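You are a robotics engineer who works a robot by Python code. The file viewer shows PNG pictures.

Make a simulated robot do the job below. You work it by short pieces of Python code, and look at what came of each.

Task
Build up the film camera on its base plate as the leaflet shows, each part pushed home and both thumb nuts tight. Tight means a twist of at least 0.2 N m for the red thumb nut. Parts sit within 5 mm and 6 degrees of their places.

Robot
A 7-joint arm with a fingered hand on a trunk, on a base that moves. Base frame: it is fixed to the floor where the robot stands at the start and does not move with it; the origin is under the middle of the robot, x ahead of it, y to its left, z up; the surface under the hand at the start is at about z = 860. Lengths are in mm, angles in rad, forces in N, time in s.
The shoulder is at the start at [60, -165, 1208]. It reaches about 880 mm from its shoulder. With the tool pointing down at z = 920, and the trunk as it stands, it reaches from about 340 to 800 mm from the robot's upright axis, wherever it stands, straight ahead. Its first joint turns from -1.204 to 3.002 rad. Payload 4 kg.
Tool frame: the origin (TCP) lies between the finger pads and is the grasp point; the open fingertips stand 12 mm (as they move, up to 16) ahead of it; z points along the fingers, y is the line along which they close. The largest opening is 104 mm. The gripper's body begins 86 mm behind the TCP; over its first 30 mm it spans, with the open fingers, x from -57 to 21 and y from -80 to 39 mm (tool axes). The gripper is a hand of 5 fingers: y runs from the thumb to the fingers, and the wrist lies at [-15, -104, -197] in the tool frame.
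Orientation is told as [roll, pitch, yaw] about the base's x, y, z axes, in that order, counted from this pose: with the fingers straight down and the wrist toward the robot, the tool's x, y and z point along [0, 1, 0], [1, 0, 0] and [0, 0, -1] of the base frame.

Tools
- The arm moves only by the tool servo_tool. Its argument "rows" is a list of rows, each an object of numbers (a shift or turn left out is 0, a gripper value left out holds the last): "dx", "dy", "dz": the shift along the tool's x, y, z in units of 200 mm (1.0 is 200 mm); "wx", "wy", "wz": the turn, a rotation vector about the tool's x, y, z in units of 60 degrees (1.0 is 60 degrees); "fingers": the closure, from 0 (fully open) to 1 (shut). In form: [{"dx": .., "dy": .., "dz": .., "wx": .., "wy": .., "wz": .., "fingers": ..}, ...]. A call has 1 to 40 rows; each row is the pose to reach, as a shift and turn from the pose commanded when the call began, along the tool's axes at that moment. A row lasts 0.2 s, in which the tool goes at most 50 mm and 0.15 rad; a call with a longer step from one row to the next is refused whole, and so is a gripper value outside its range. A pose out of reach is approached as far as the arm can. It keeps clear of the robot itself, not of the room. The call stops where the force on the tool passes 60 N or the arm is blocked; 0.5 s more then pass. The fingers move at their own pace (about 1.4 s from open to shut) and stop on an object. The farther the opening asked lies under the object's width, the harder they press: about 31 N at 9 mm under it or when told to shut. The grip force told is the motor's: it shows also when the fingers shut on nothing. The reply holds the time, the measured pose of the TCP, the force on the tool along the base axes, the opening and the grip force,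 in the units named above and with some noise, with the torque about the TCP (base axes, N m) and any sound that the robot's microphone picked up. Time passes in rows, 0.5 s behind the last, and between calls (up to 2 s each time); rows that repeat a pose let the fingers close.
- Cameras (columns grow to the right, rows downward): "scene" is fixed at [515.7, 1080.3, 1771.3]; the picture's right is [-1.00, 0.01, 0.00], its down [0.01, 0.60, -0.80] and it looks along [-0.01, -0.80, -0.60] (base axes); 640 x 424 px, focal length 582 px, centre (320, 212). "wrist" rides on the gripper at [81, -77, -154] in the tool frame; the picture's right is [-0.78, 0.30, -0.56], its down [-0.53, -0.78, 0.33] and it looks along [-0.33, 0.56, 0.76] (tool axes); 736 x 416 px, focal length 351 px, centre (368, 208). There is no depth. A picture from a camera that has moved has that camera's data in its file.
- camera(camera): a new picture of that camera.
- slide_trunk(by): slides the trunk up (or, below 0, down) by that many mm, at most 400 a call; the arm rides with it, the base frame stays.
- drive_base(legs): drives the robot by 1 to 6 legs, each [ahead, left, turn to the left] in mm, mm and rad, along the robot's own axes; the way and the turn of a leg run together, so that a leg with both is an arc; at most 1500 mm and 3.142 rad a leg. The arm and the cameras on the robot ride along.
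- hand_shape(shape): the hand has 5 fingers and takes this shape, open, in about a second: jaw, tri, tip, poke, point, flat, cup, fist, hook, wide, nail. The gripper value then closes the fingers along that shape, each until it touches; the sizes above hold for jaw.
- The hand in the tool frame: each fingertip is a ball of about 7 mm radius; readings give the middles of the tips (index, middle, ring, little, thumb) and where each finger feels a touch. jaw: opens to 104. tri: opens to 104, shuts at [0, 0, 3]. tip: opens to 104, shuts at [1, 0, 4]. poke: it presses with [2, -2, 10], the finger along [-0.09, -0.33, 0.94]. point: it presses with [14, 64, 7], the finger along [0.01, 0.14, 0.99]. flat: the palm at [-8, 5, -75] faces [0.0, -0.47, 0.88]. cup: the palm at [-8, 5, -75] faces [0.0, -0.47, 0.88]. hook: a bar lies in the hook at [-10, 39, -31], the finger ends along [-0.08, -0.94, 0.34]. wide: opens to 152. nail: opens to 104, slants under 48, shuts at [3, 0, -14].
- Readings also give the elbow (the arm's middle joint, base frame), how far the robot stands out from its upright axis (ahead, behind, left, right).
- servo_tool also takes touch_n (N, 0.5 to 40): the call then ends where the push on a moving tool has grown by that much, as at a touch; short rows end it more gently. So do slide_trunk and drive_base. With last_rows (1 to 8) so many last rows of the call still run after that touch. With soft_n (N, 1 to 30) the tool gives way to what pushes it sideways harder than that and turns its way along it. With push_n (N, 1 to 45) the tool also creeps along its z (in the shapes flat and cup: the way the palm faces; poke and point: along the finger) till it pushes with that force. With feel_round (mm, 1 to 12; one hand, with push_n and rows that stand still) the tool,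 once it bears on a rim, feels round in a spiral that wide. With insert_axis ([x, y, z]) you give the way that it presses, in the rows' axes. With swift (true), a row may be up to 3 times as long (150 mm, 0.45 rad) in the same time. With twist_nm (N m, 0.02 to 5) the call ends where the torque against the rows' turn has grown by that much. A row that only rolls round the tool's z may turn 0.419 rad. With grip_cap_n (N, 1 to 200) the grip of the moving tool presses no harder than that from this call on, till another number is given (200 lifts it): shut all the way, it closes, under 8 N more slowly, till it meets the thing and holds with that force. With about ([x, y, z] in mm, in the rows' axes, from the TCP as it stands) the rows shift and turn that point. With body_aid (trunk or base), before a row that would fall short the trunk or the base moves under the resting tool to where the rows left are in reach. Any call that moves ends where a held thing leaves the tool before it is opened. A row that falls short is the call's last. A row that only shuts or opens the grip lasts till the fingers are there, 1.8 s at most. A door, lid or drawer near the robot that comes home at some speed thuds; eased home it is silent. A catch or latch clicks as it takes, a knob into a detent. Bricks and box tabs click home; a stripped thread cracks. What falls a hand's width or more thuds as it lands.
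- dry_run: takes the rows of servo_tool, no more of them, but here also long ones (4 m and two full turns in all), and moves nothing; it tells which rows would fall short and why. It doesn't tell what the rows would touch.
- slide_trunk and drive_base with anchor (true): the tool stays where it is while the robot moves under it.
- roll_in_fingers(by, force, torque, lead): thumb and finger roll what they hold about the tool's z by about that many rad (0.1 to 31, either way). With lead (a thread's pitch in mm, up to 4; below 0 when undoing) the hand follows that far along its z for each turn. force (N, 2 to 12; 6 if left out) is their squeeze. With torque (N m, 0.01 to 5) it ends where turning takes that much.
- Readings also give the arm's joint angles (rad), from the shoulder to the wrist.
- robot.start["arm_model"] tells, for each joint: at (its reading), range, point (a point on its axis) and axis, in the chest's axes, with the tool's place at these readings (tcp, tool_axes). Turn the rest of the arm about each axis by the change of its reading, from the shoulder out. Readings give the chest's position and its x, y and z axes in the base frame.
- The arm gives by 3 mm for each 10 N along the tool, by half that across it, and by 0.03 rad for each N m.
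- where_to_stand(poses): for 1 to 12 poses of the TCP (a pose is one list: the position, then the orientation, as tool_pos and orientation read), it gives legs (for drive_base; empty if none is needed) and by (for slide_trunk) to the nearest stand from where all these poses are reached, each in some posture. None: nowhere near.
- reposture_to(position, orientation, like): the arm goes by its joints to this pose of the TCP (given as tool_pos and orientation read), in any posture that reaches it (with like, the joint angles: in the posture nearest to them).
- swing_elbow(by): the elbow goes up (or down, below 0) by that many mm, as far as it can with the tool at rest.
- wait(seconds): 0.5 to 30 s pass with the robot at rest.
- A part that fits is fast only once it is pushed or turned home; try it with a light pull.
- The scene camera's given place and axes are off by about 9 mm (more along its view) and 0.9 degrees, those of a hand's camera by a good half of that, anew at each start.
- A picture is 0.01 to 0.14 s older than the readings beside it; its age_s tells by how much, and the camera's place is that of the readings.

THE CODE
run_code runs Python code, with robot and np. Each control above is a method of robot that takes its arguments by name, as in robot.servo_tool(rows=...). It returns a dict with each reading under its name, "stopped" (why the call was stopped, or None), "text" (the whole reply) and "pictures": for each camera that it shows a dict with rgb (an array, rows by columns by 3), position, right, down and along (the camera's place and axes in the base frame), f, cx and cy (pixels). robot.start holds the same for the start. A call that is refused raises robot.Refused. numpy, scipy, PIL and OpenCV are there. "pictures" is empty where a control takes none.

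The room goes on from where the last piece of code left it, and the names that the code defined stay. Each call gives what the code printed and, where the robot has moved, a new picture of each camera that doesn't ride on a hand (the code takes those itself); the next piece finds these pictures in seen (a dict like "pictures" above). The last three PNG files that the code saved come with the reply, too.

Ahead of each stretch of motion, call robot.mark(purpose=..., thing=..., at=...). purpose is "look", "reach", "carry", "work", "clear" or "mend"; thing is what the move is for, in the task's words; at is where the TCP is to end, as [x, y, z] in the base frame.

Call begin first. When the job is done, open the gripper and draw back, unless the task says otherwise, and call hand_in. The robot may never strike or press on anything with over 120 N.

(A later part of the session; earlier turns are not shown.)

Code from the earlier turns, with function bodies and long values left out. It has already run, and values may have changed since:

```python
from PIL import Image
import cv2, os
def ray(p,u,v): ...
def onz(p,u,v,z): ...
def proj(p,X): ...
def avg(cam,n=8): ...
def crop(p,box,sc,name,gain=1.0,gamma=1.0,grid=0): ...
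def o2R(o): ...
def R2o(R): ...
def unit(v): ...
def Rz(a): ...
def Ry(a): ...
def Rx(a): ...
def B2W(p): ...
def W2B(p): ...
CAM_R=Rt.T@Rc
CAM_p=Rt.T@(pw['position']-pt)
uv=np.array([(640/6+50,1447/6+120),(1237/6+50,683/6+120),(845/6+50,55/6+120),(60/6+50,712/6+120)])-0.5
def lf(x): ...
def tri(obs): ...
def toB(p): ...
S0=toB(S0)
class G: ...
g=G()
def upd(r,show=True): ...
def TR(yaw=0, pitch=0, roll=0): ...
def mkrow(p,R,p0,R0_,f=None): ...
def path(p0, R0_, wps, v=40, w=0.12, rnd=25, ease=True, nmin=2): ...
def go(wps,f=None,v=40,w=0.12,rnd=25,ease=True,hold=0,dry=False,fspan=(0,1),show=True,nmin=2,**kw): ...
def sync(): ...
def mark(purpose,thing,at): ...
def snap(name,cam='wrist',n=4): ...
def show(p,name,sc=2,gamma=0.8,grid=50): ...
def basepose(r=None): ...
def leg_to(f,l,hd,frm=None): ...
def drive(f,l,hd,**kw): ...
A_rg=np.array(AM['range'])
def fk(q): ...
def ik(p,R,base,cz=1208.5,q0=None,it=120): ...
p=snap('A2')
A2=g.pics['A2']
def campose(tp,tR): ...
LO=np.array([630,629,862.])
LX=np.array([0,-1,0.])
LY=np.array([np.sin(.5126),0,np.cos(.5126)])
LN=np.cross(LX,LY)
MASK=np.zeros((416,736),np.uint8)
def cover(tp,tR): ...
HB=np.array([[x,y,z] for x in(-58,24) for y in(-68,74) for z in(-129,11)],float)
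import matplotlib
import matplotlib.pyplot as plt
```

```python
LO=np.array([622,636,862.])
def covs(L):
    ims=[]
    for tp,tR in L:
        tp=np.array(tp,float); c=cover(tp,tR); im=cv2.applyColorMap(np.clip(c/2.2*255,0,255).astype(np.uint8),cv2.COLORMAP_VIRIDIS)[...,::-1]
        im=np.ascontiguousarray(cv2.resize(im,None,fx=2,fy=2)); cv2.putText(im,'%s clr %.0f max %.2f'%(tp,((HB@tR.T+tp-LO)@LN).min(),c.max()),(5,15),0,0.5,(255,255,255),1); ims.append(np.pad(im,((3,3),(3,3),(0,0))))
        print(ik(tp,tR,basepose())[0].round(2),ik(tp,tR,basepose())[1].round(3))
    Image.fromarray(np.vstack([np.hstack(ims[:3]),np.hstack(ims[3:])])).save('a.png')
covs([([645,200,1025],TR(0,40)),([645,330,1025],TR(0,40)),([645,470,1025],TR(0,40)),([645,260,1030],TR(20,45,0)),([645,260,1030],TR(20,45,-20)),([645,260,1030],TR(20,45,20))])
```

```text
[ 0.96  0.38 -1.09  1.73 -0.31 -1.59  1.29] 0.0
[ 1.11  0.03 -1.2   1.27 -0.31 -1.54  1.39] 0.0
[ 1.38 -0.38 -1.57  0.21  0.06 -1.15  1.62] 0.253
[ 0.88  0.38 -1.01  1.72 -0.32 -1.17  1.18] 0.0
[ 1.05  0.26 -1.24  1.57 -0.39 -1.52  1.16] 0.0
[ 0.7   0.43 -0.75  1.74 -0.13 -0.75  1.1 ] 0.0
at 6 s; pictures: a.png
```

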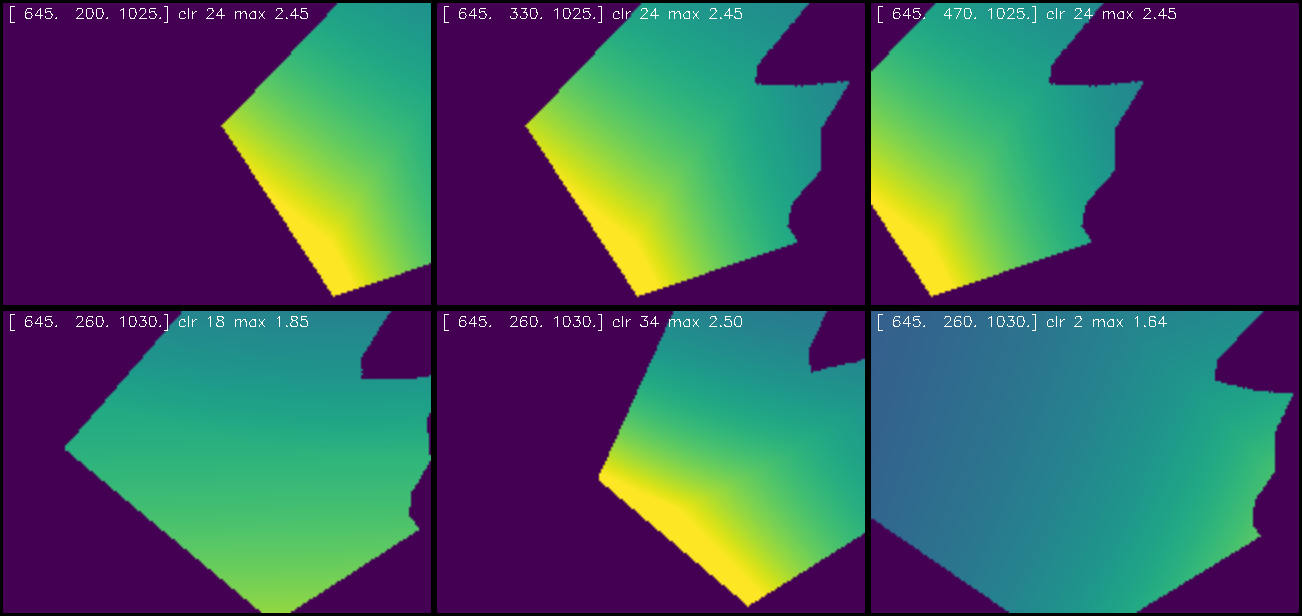

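```python
def rect(p,o,ex,ey,xr,yr,sc,name=None,gamma=1.0,sharp=0):
    xs,ys=np.meshgrid(np.arange(xr[0],xr[1],1/sc),np.arange(yr[1],yr[0],-1/sc))
    X=np.array(o)+xs[...,None]*np.array(ex)+ys[...,None]*np.array(ey); U=proj(p,X).astype(np.float32)
    a=p.get('flt',p['rgb']).astype(np.float32)
    if sharp: a=a+sharp*(a-cv2.GaussianBlur(a,(0,0),1.2))
    im=cv2.remap(a,U[...,0],U[...,1],cv2.INTER_CUBIC); im=(255*(np.clip(im,0,255)/255)**gamma).astype(np.uint8)
    if name: Image.fromarray(im).save(name)
    return im
tp=np.array([640,215,1022.]);tR=TR(10,42); print(((HB@tR.T+tp-LO)@LN).min())
mark('look','leaflet',tp)
go([([590,170,1055],TR(15,30)),(tp,tR)])
p=snap('L1',n=10); show(p,'a.png',gamma=1); rect(p,LO,LX,LY,(190,440),(0,280),6,'b.png',sharp=1.5)
```

```text
20.769536784525087
t 7.3 p [ 641.   215.2 1021.3] rpy [ -0.5 -41.8  10.5] F [ 1.2 -0.6 -0.8] T [-0.01 -0.    0.  ] open 103.8 grip 0.1 | stop: None
    joints allow a turn about the tool's z of: [2.094, -4.538]
at 7 s; pictures: scene, a.png, b.png
```

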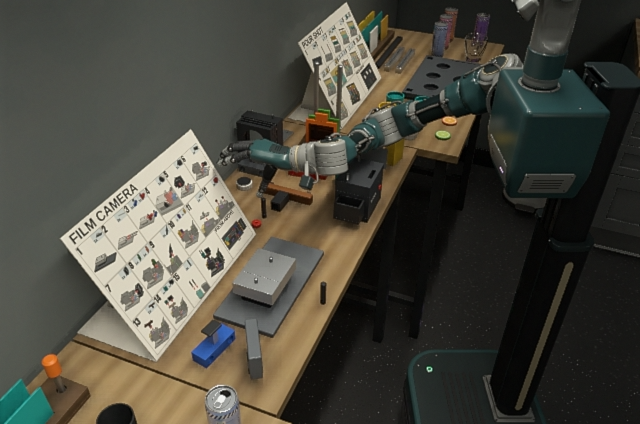

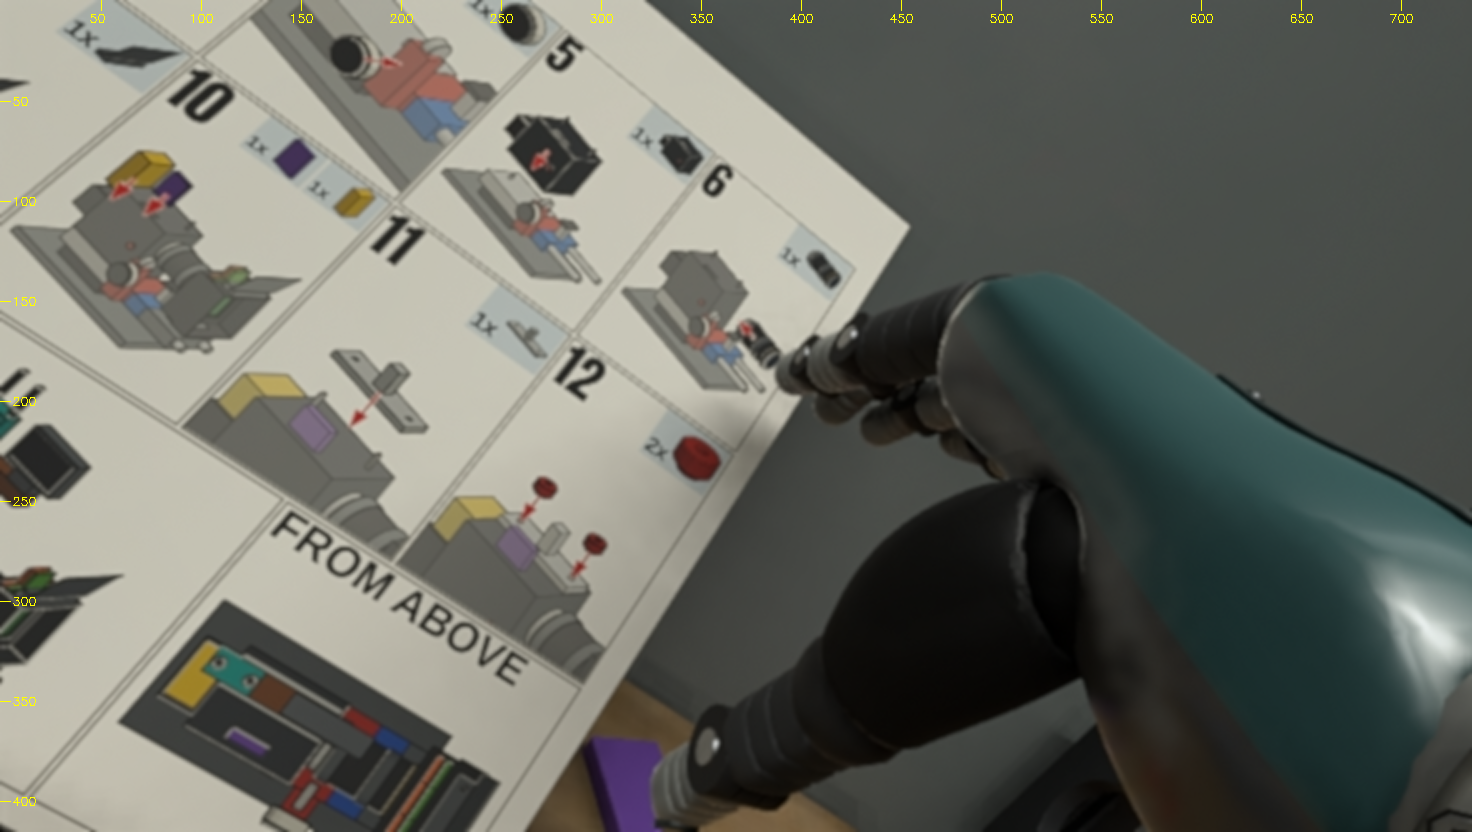

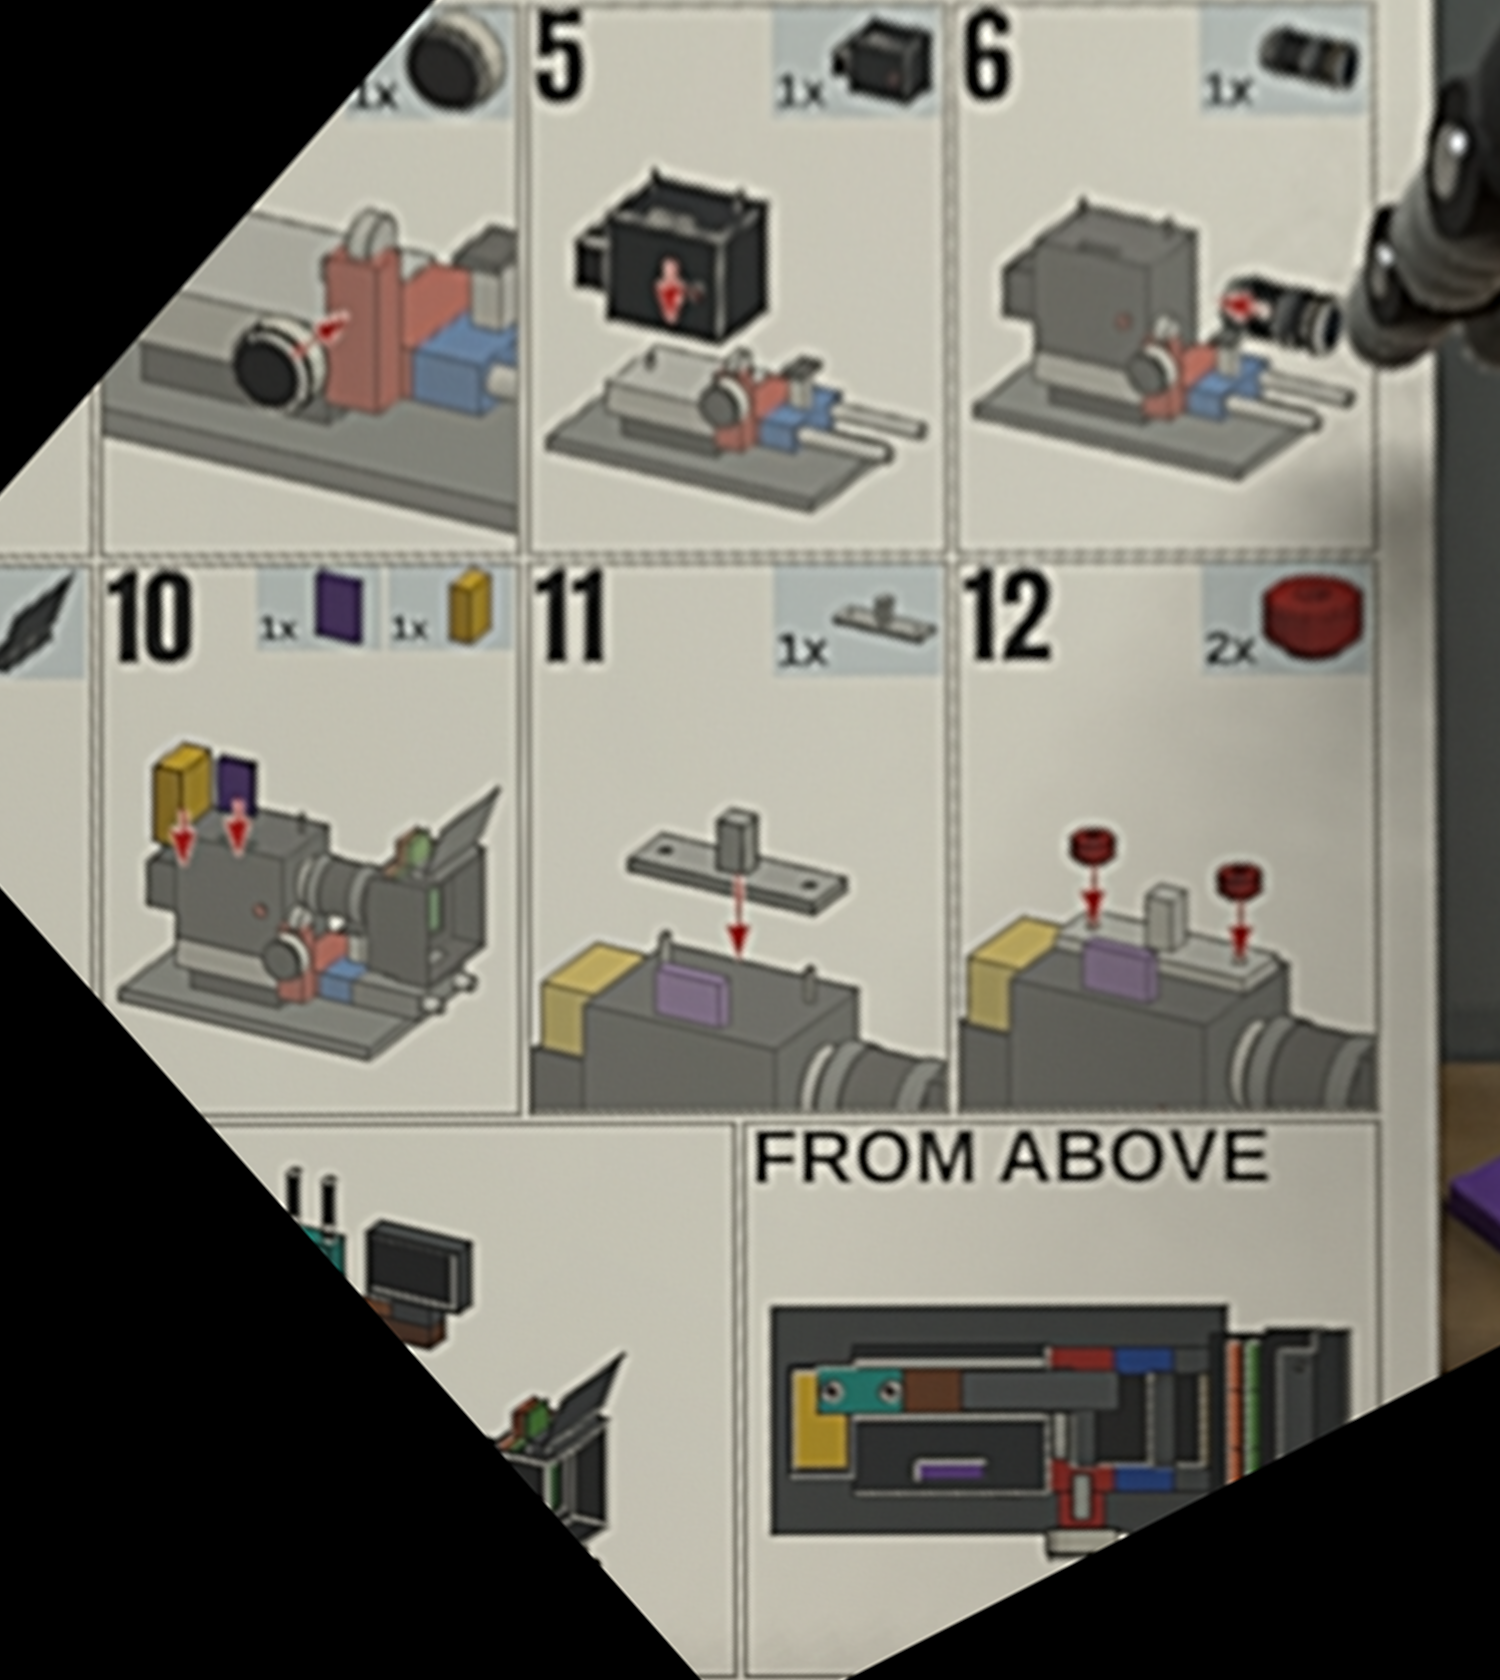

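```python
print(W2B(g.last['elbow']).round(), g.q)
print(ik(g.p,g.R,basepose())[2].round())
tp=np.array([624,335,995.]);tR=TR(12,42); print(((HB@tR.T+tp-LO)@LN).min())
print(ik(tp,tR,basepose()))
mark('look','leaflet',tp)
go((tp,tR))
p=snap('L2',n=10); show(p,'a.png',gamma=1); rect(p,LO,LX,LY,(70,380),(0,280),5.5,'b.png',sharp=1.5)
```

```text
[ 402. -145. 1024.] [ 0.901  0.422 -1.068  1.785 -0.323 -1.41   1.248]
[[  90.  -62. 1209.]
 [ 117. -126. 1209.]
 [ 201. -138. 1152.]
 [ 401. -145. 1022.]
 [ 424.  -45. 1040.]
 [ 437.  164. 1099.]
 [ 491.  174. 1088.]]
20.101129422281428
(array([ 0.96036009,  0.11651656, -1.14412535,  1.43401731, -0.41180537,
       -1.34843104,  1.32095153]), np.float64(5.107903143153026e-05), array([[  89.87095837,  -61.59270121, 1208.9       ],
       [ 116.7716766 , -126.2173974 , 1209.20000122],
       [ 198.14285741, -105.49221569, 1151.20872793],
       [ 386.91178625,  -37.85723006, 1021.47002816],
       [ 409.00912996,   63.80224189, 1029.38641402],
       [ 422.07562136,  276.81302159, 1071.76617961],
       [ 474.85897432,  288.0111495 , 1061.2101585 ]]))
t 8.4 p [ 637.6  270.2 1010.9] rpy [ -0.3 -42.2  10.6] F [-0.3 -0.9 -0.2] T [ 0.01  0.03 -0.01] open 103.9 grip 0.1 | stop: stopped in row 4: the arm was blocked (forearm on something outside); the commanded pose is now the measured one
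    joints allow a turn about the tool's z of: [2.269, -4.363] | the forearm leant on something, up to 30 N | stops so far: 1 | stopped in row 4: the arm was blocked (forearm on something outside); the commanded pose is now the measured one
at 8 s; pictures: scene, a.png, b.png
```

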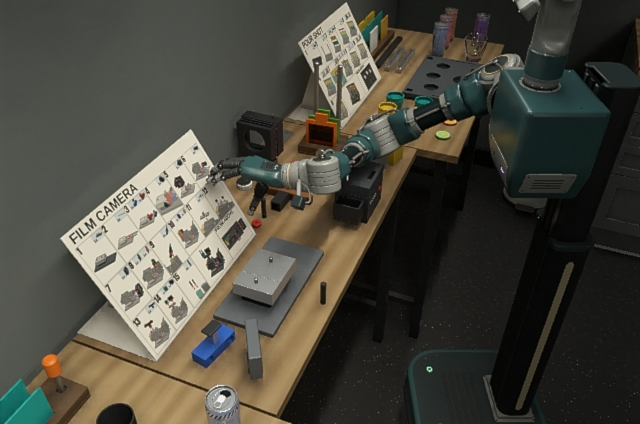

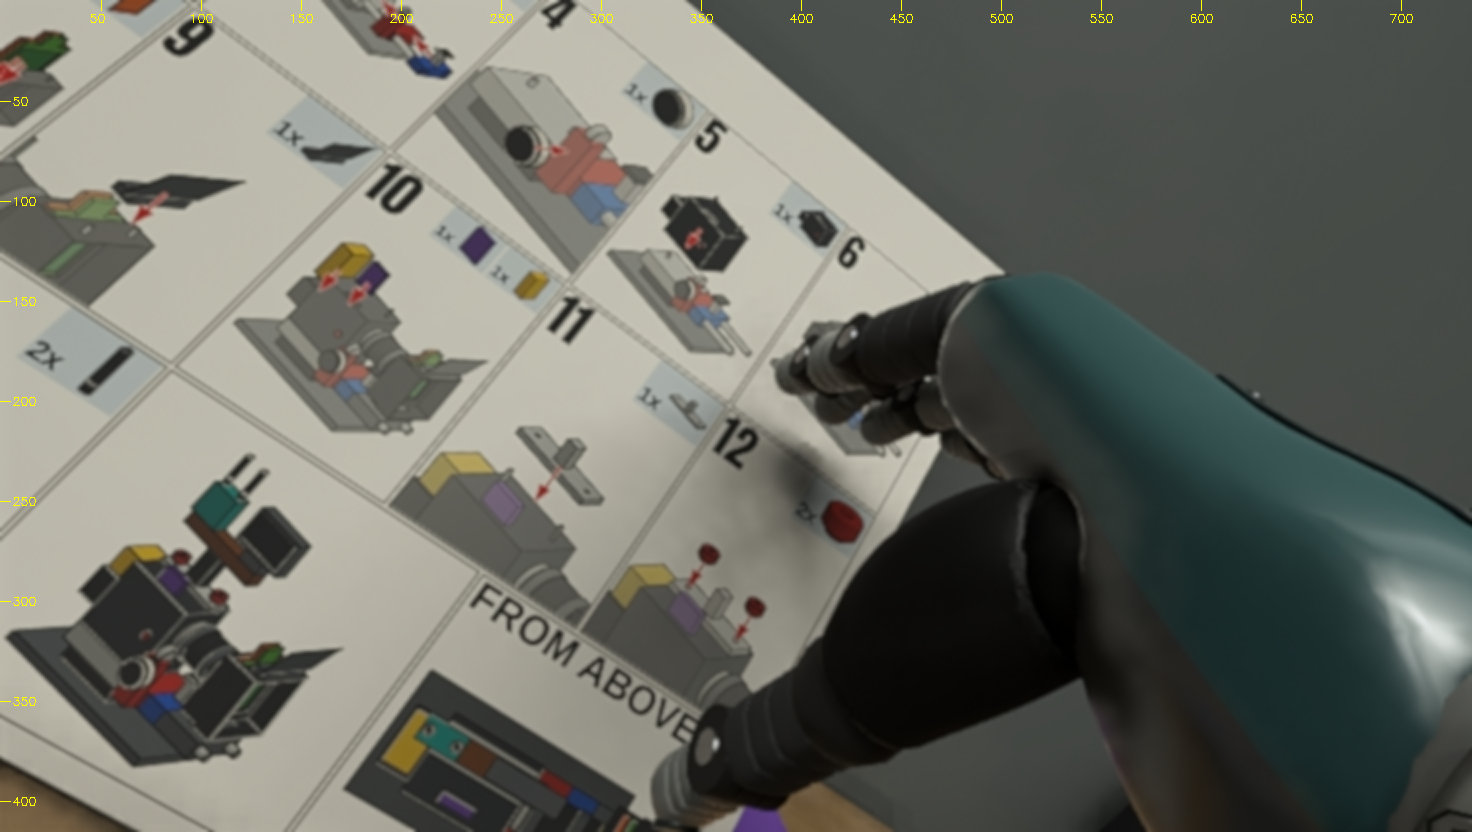

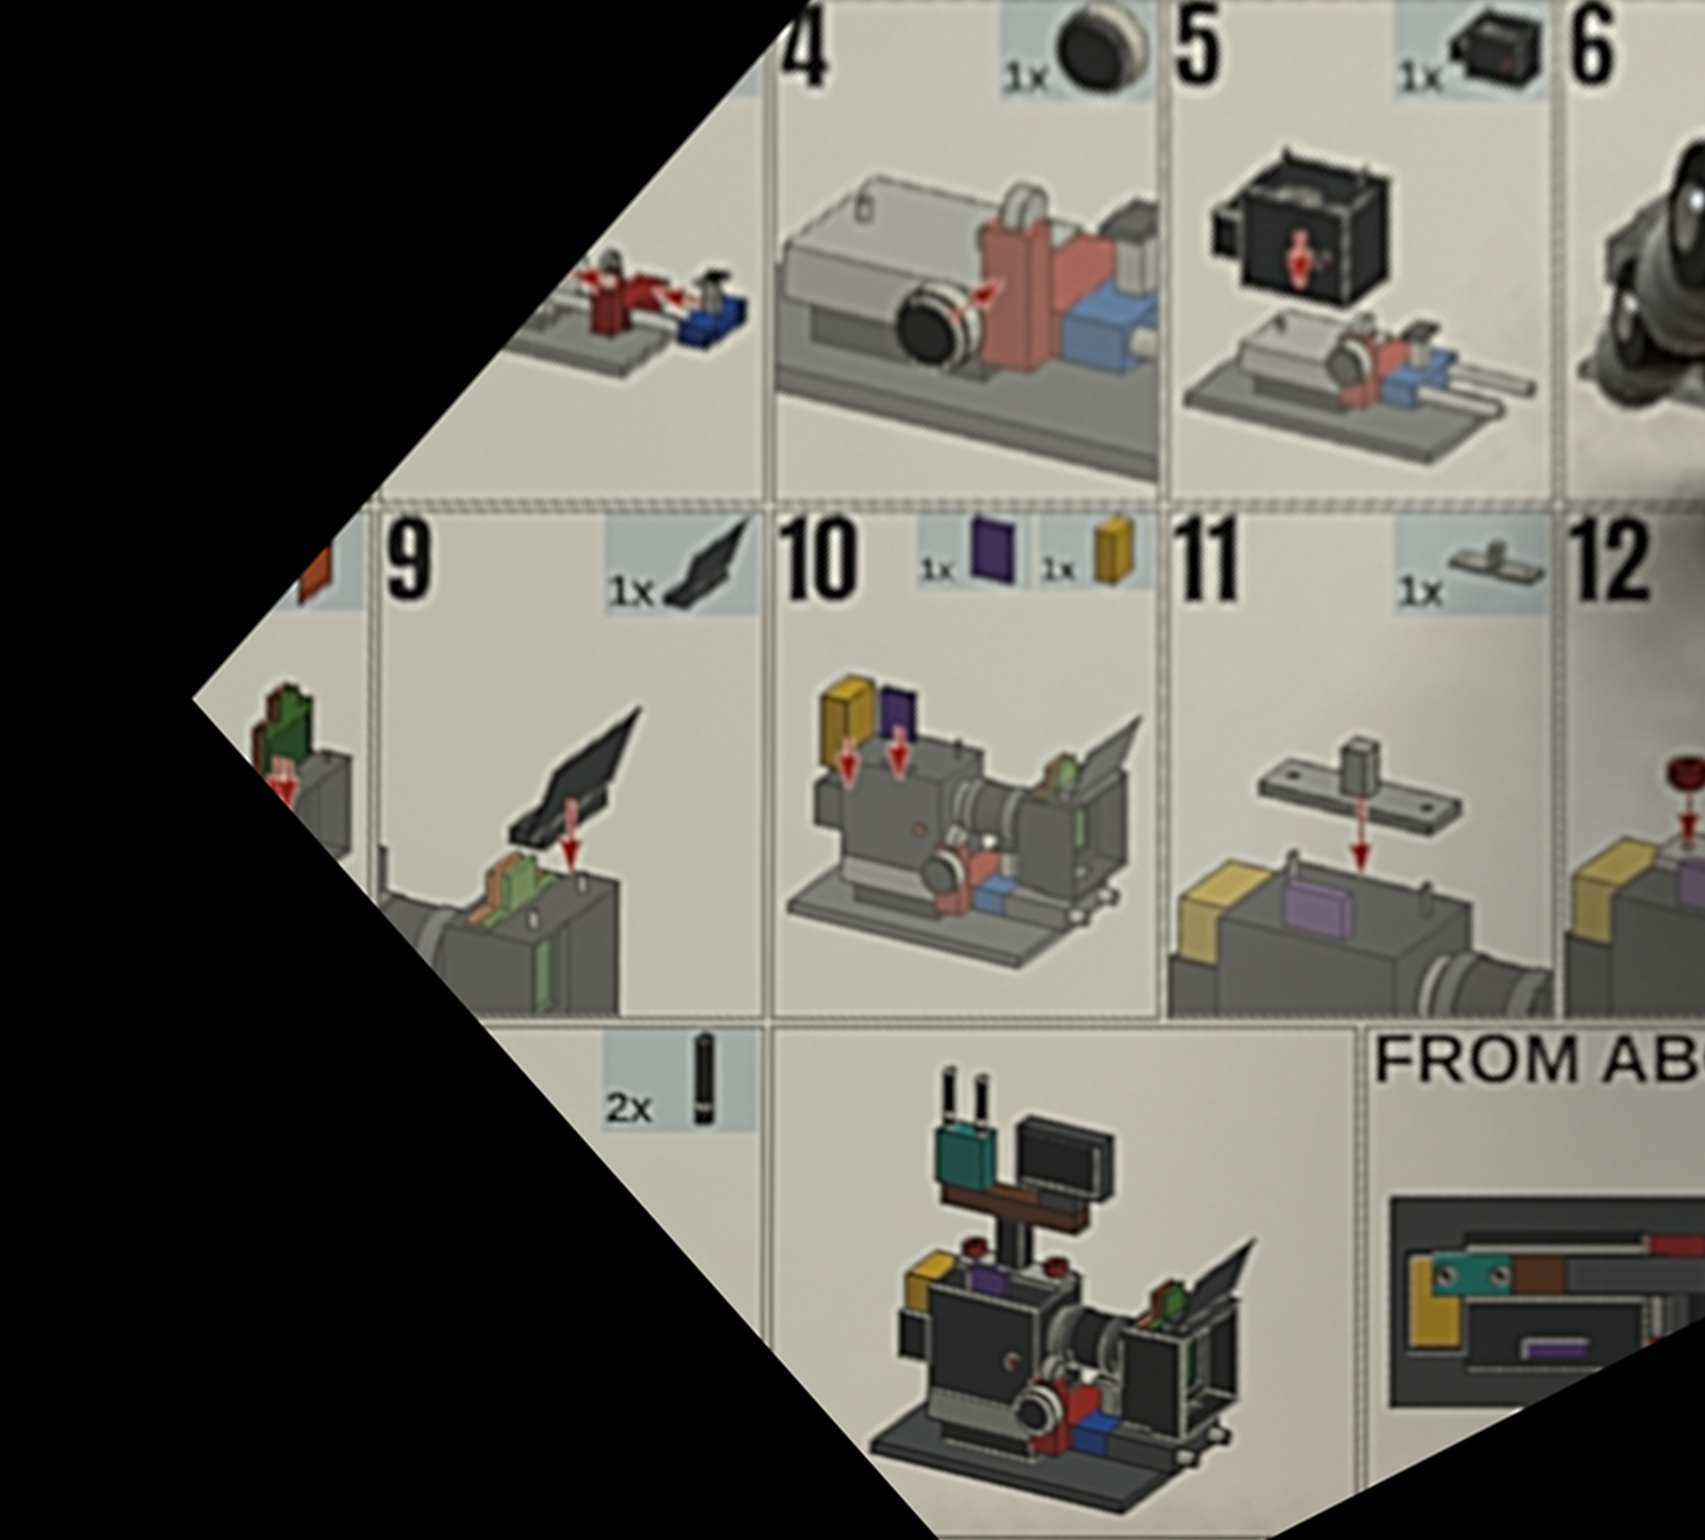

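```python
print(W2B(g.last['elbow']).round(), g.q)
print(ik(g.p,g.R,basepose())[2].round())
S1=snap('S1','scene',8)
crop(S1,(200,40,520,240),5,'a.png',gamma=0.7,grid=20)
crop(S0,(200,40,520,240),5,'b.png',gamma=0.7,grid=20)
```

```text
[ 399.  -93. 1024.] [ 0.934  0.272 -1.117  1.621 -0.377 -1.396  1.283]
[[  90.  -62. 1209.]
 [ 117. -126. 1209.]
 [ 201. -122. 1152.]
 [ 399.  -94. 1021.]
 [ 421.    7. 1035.]
 [ 434.  218. 1087.]
 [ 487.  228. 1077.]]
at 8 s; pictures: a.png, b.png
```

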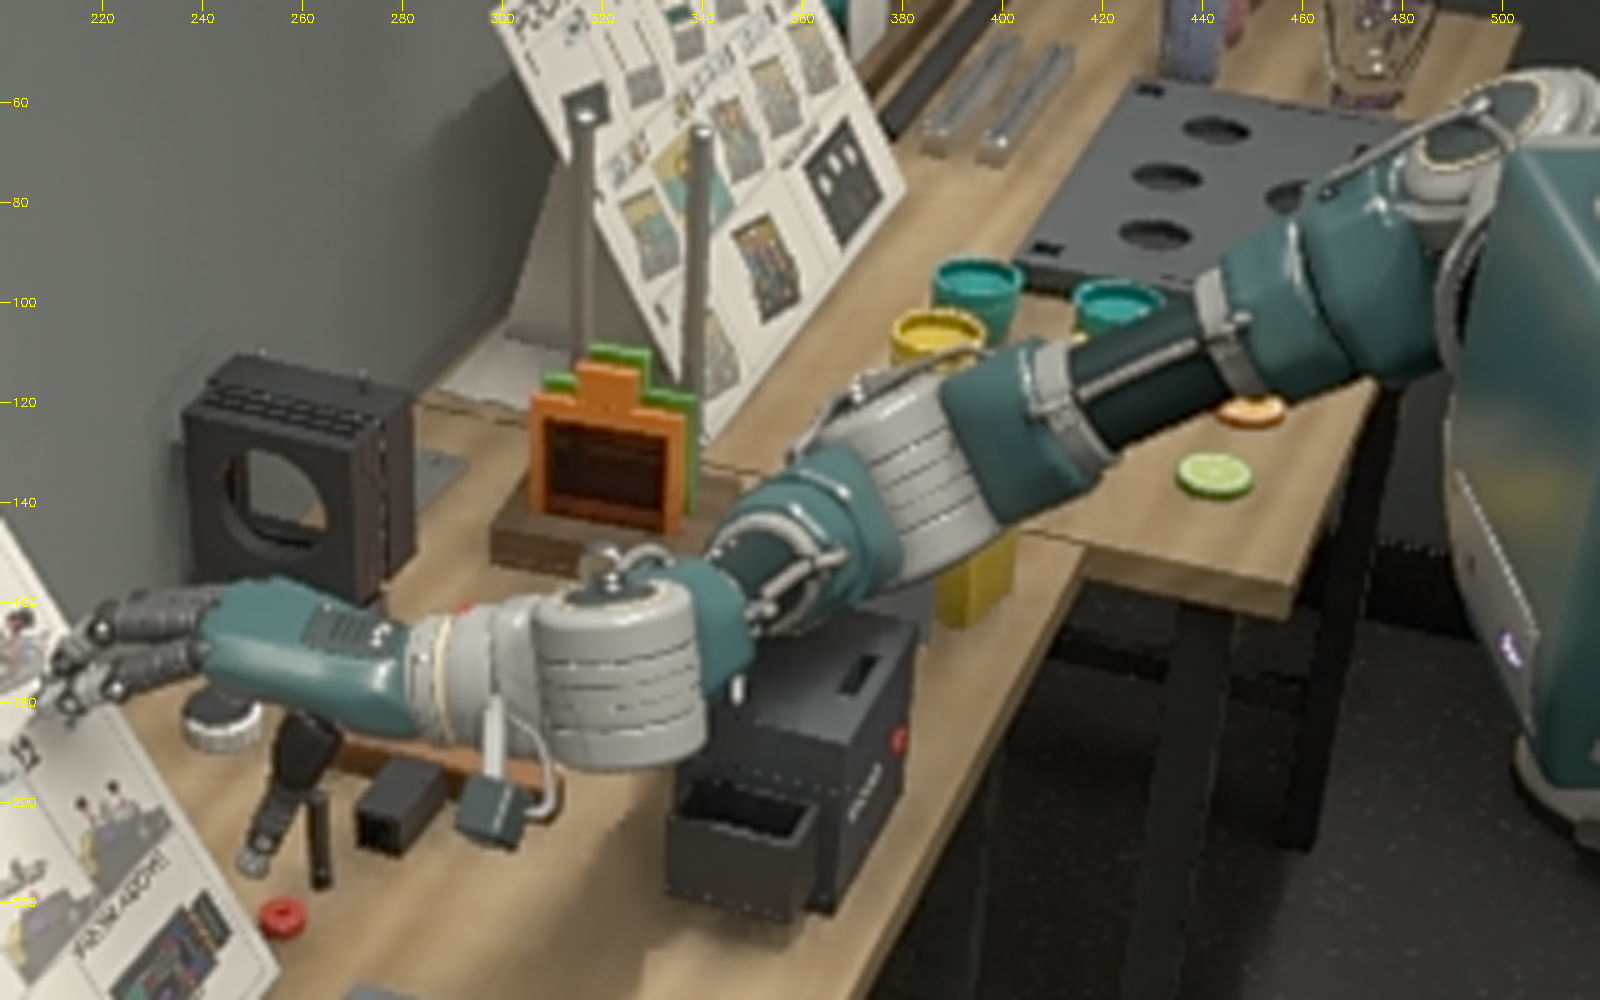

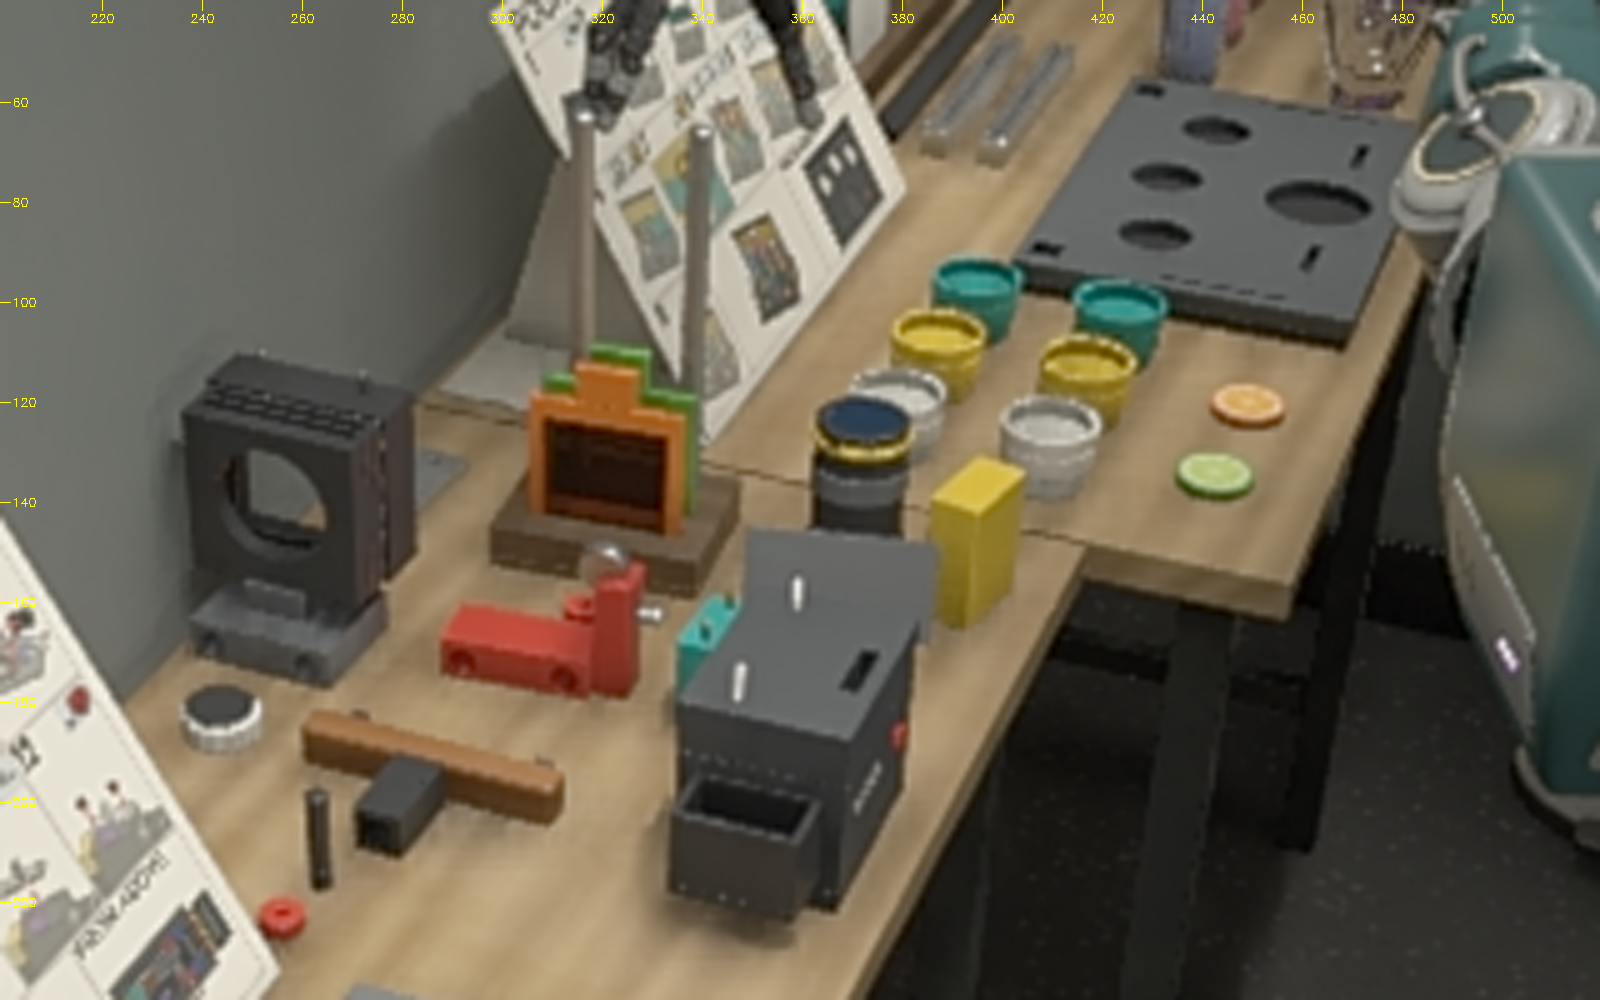

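```python
mark('mend','elbow clear of the camera body',g.p)
upd(robot.swing_elbow(by=190)); sync()
print(W2B(g.last['elbow']).round(), g.q, g.last['chest position'])
print(ik(g.p,g.R,basepose())[2].round())
```

```text
t 10.1 p [ 634.1  270.  1009.8] rpy [ -0.3 -42.1  10.7] F [-0.4  0.4 -1.5] T [ 0.03 -0.03 -0.03] open 103.9 grip 0.1 | stop: None
    the forearm leant on something, up to 13 N | stops so far: 1
[ 456.  -79. 1202.] [ 1.553  0.305 -1.934  1.628  0.126 -1.48   1.923] [4.1, -1.9, 1215.6]
[[  90.  -62. 1209.]
 [ 117. -126. 1209.]
 [ 219. -118. 1209.]
 [ 454.  -82. 1200.]
 [ 460.   16. 1163.]
 [ 431.  217. 1086.]
 [ 484.  227. 1076.]]
at 10 s; pictures: scene
```

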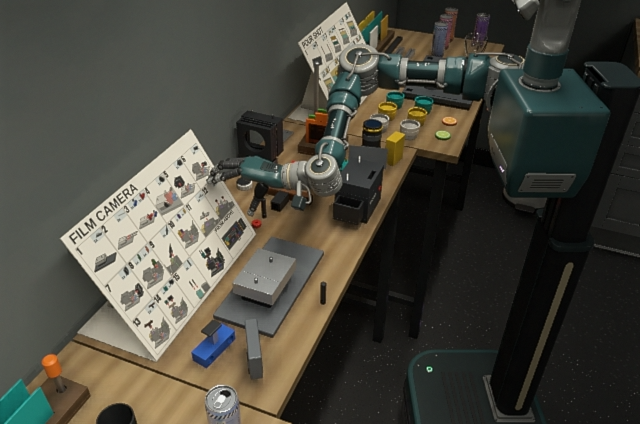

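```python
OBS=dict(table=([360,-1500,0],[830,1500,860]),wall=([822,-1500,0],[900,1500,2500]),
 body=([385,-85,860],[480,100,995]),matte=([700,-125,860],[810,-20,1005]),rods=([578,-295,860],[668,-265,1122]),rack=([570,-305,860],[680,-205,985]),
 lens=([445,-300,860],[505,-240,965]),bat=([380,-290,860],[430,-235,930]),flag=([390,-220,860],[510,-150,915]),block=([465,300,860],[565,460,925]),
 can=([400,690,860],[480,780,1000]),mon=([410,530,860],[480,630,930]),ant1=([378,353,860],[394,369,912]))
def boxd(P,b):
    return np.linalg.norm(np.maximum(np.maximum(np.array(b[0])-P,P-np.array(b[1])),0),axis=-1)
def leafd(P):
    Q=P-LO; a=np.stack([Q@LX,Q@LY,Q@LN],-1); return boxd(a,([0,0,-3],[427,302,0]))
def armspheres(pts,tp,tR):
    S=[]
    def seg(a,b,r,n=6):
        for t in np.linspace(0,1,n): S.append((*(a+(b-a)*t),r))
    seg(pts[1],pts[3],48);seg(pts[3],pts[3],68,1);seg(pts[3],pts[4],52,3);seg(pts[4],pts[5],45);seg(pts[5],pts[5],62,1)
    w=tp+tR@np.array([-15,-104,-197.]); seg(pts[5],w,45,3); seg(w,tp+tR@np.array([-17,-40,-110.]),40,3)
    S.append((*(tp+tR@np.array([81,-80,-160.])),28))
    return np.array(S)
def chest(): 
    c=W2B(g.last['chest position']); return c
def check(wps,base=None,cz=None,q0=None,start=None,skip=(),verbose=True):
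    if isinstance(wps,tuple): wps=[wps]
    b=basepose() if base is None else base; cz=chest()[2] if cz is None else cz
    p0,R_=(g.cp,g.cR) if start is None else start
    poses,_,_=path(np.array(p0,float),R_,wps,30,0.1); q=g.q.copy() if q0 is None else np.array(q0); best={}; emax=0; mm=9
    for tp,tR in poses:
        q,e,pts=ik(tp,tR,b,cz,q,40); emax=max(emax,e); S=armspheres(pts,tp,tR); mm=min(mm,np.minimum(q-A_rg[:,0],A_rg[:,1]-q).min())
        for k,bx in list(OBS.items())+[('leaflet',None)]:
            if k in skip: continue
            d=(leafd(S[:,:3]) if bx is None else boxd(S[:,:3],bx))-S[:,3]; i=d.argmin()
            if k not in best or d[i]<best[k][0]: best[k]=(round(d[i]),int(i))
    if verbose: print('ik err %.3f margin %.2f'%(emax,mm),'q',q.round(2),'elbow',pts[3].round(),'close:',sorted([(v,k) for k,v in best.items()])[:4])
    return q
LO=np.array([624,634,862.])
covs([([622,420,1000],TR(22,42)),([622,440,1000],TR(22,42)),([622,420,1000],TR(28,42,-8)),([618,450,1000],TR(25,42,-10)),([618,450,1000],TR(15,42,0)),([618,450,1000],TR(30,42,-15))])
for a in [([622,440,1000],TR(22,42)),([618,450,1000],TR(25,42,-10))]: check(a)
```

```text
[ 1.51 -0.01 -1.9   1.19  0.14 -1.17  1.86] 0.0
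[ 1.49 -0.08 -1.9   1.09  0.15 -1.14  1.84] 0.0
[ 1.52 -0.03 -1.93  1.17  0.16 -1.18  1.77] 0.0
[ 1.49 -0.19 -1.92  0.96  0.2  -1.2   1.71] 0.0
[ 1.46 -0.19 -1.87  0.95  0.19 -1.23  1.82] 0.0
[ 1.5  -0.19 -1.94  0.96  0.2  -1.19  1.67] 0.0
ik err 0.000 margin 0.32 q [ 1.48 -0.08 -1.9   1.08  0.14 -1.13  1.85] elbow [ 409.   45. 1179.] close: [((86, 13), 'body'), ((90, 22), 'block'), ((107, 16), 'ant1'), ((128, 23), 'mon')]
ik err 0.000 margin 0.21 q [ 1.47 -0.19 -1.92  0.95  0.19 -1.2   1.72] elbow [ 388.   77. 1177.] close: [((86, 13), 'body'), ((91, 22), 'block'), ((104, 23), 'mon'), ((105, 16), 'ant1')]
at 10 s; pictures: a.png
```

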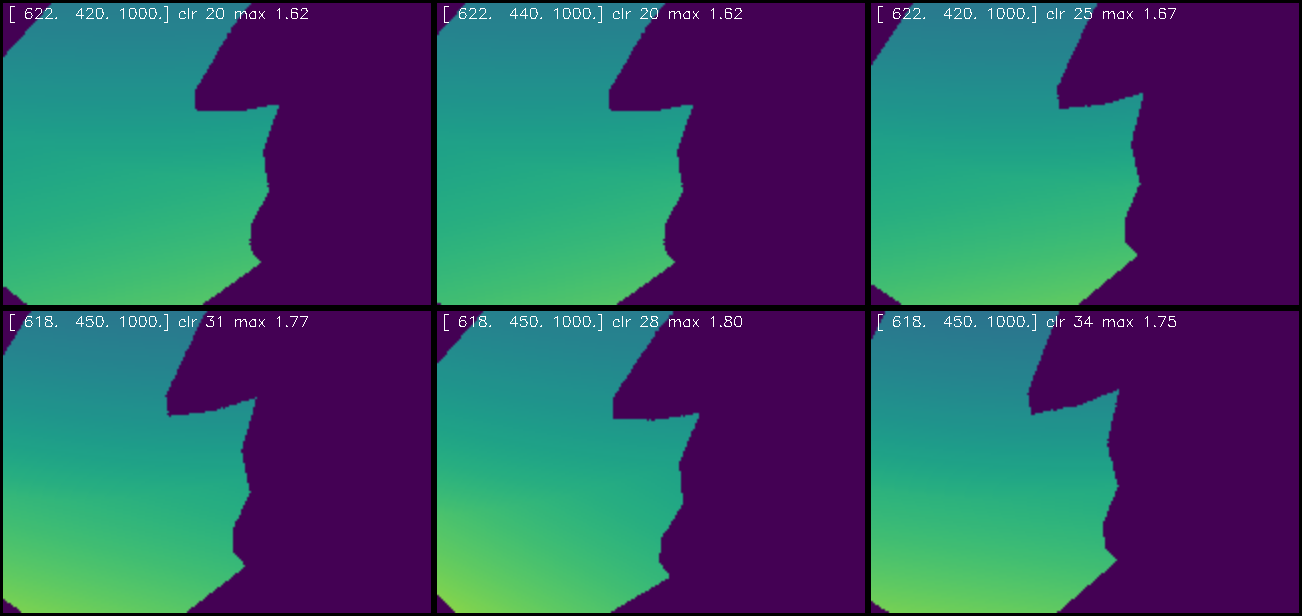

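```python
tp=np.array([626,425,1003.]);tR=TR(14,42); print(((HB@tR.T+tp-LO)@LN).min())
check((tp,tR))
mark('look','leaflet',tp)
go((tp,tR))
p=snap('L3',n=10); show(p,'a.png',gamma=1); rect(p,LO,LX,LY,(0,240),(0,280),6,'b.png',sharp=1.5)
```

```text
22.73229145428861
ik err 0.000 margin 0.29 q [ 1.47 -0.12 -1.88  1.04  0.18 -1.27  1.84] elbow [ 402.   55. 1177.] close: [((86, 13), 'body'), ((93, 22), 'block'), ((109, 16), 'ant1'), ((126, 23), 'mon')]
t 12.5 p [ 627.7  424.3 1003.7] rpy [ -0.4 -41.9  14.1] F [ 0.  -0.6  0.3] T [0.05 0.01 0.03] open 103.9 grip 0.0 | stop: None
    joints allow a turn about the tool's z of: [0.698, -1.396] | stops so far: 1
at 13 s; pictures: scene, a.png, b.png
```

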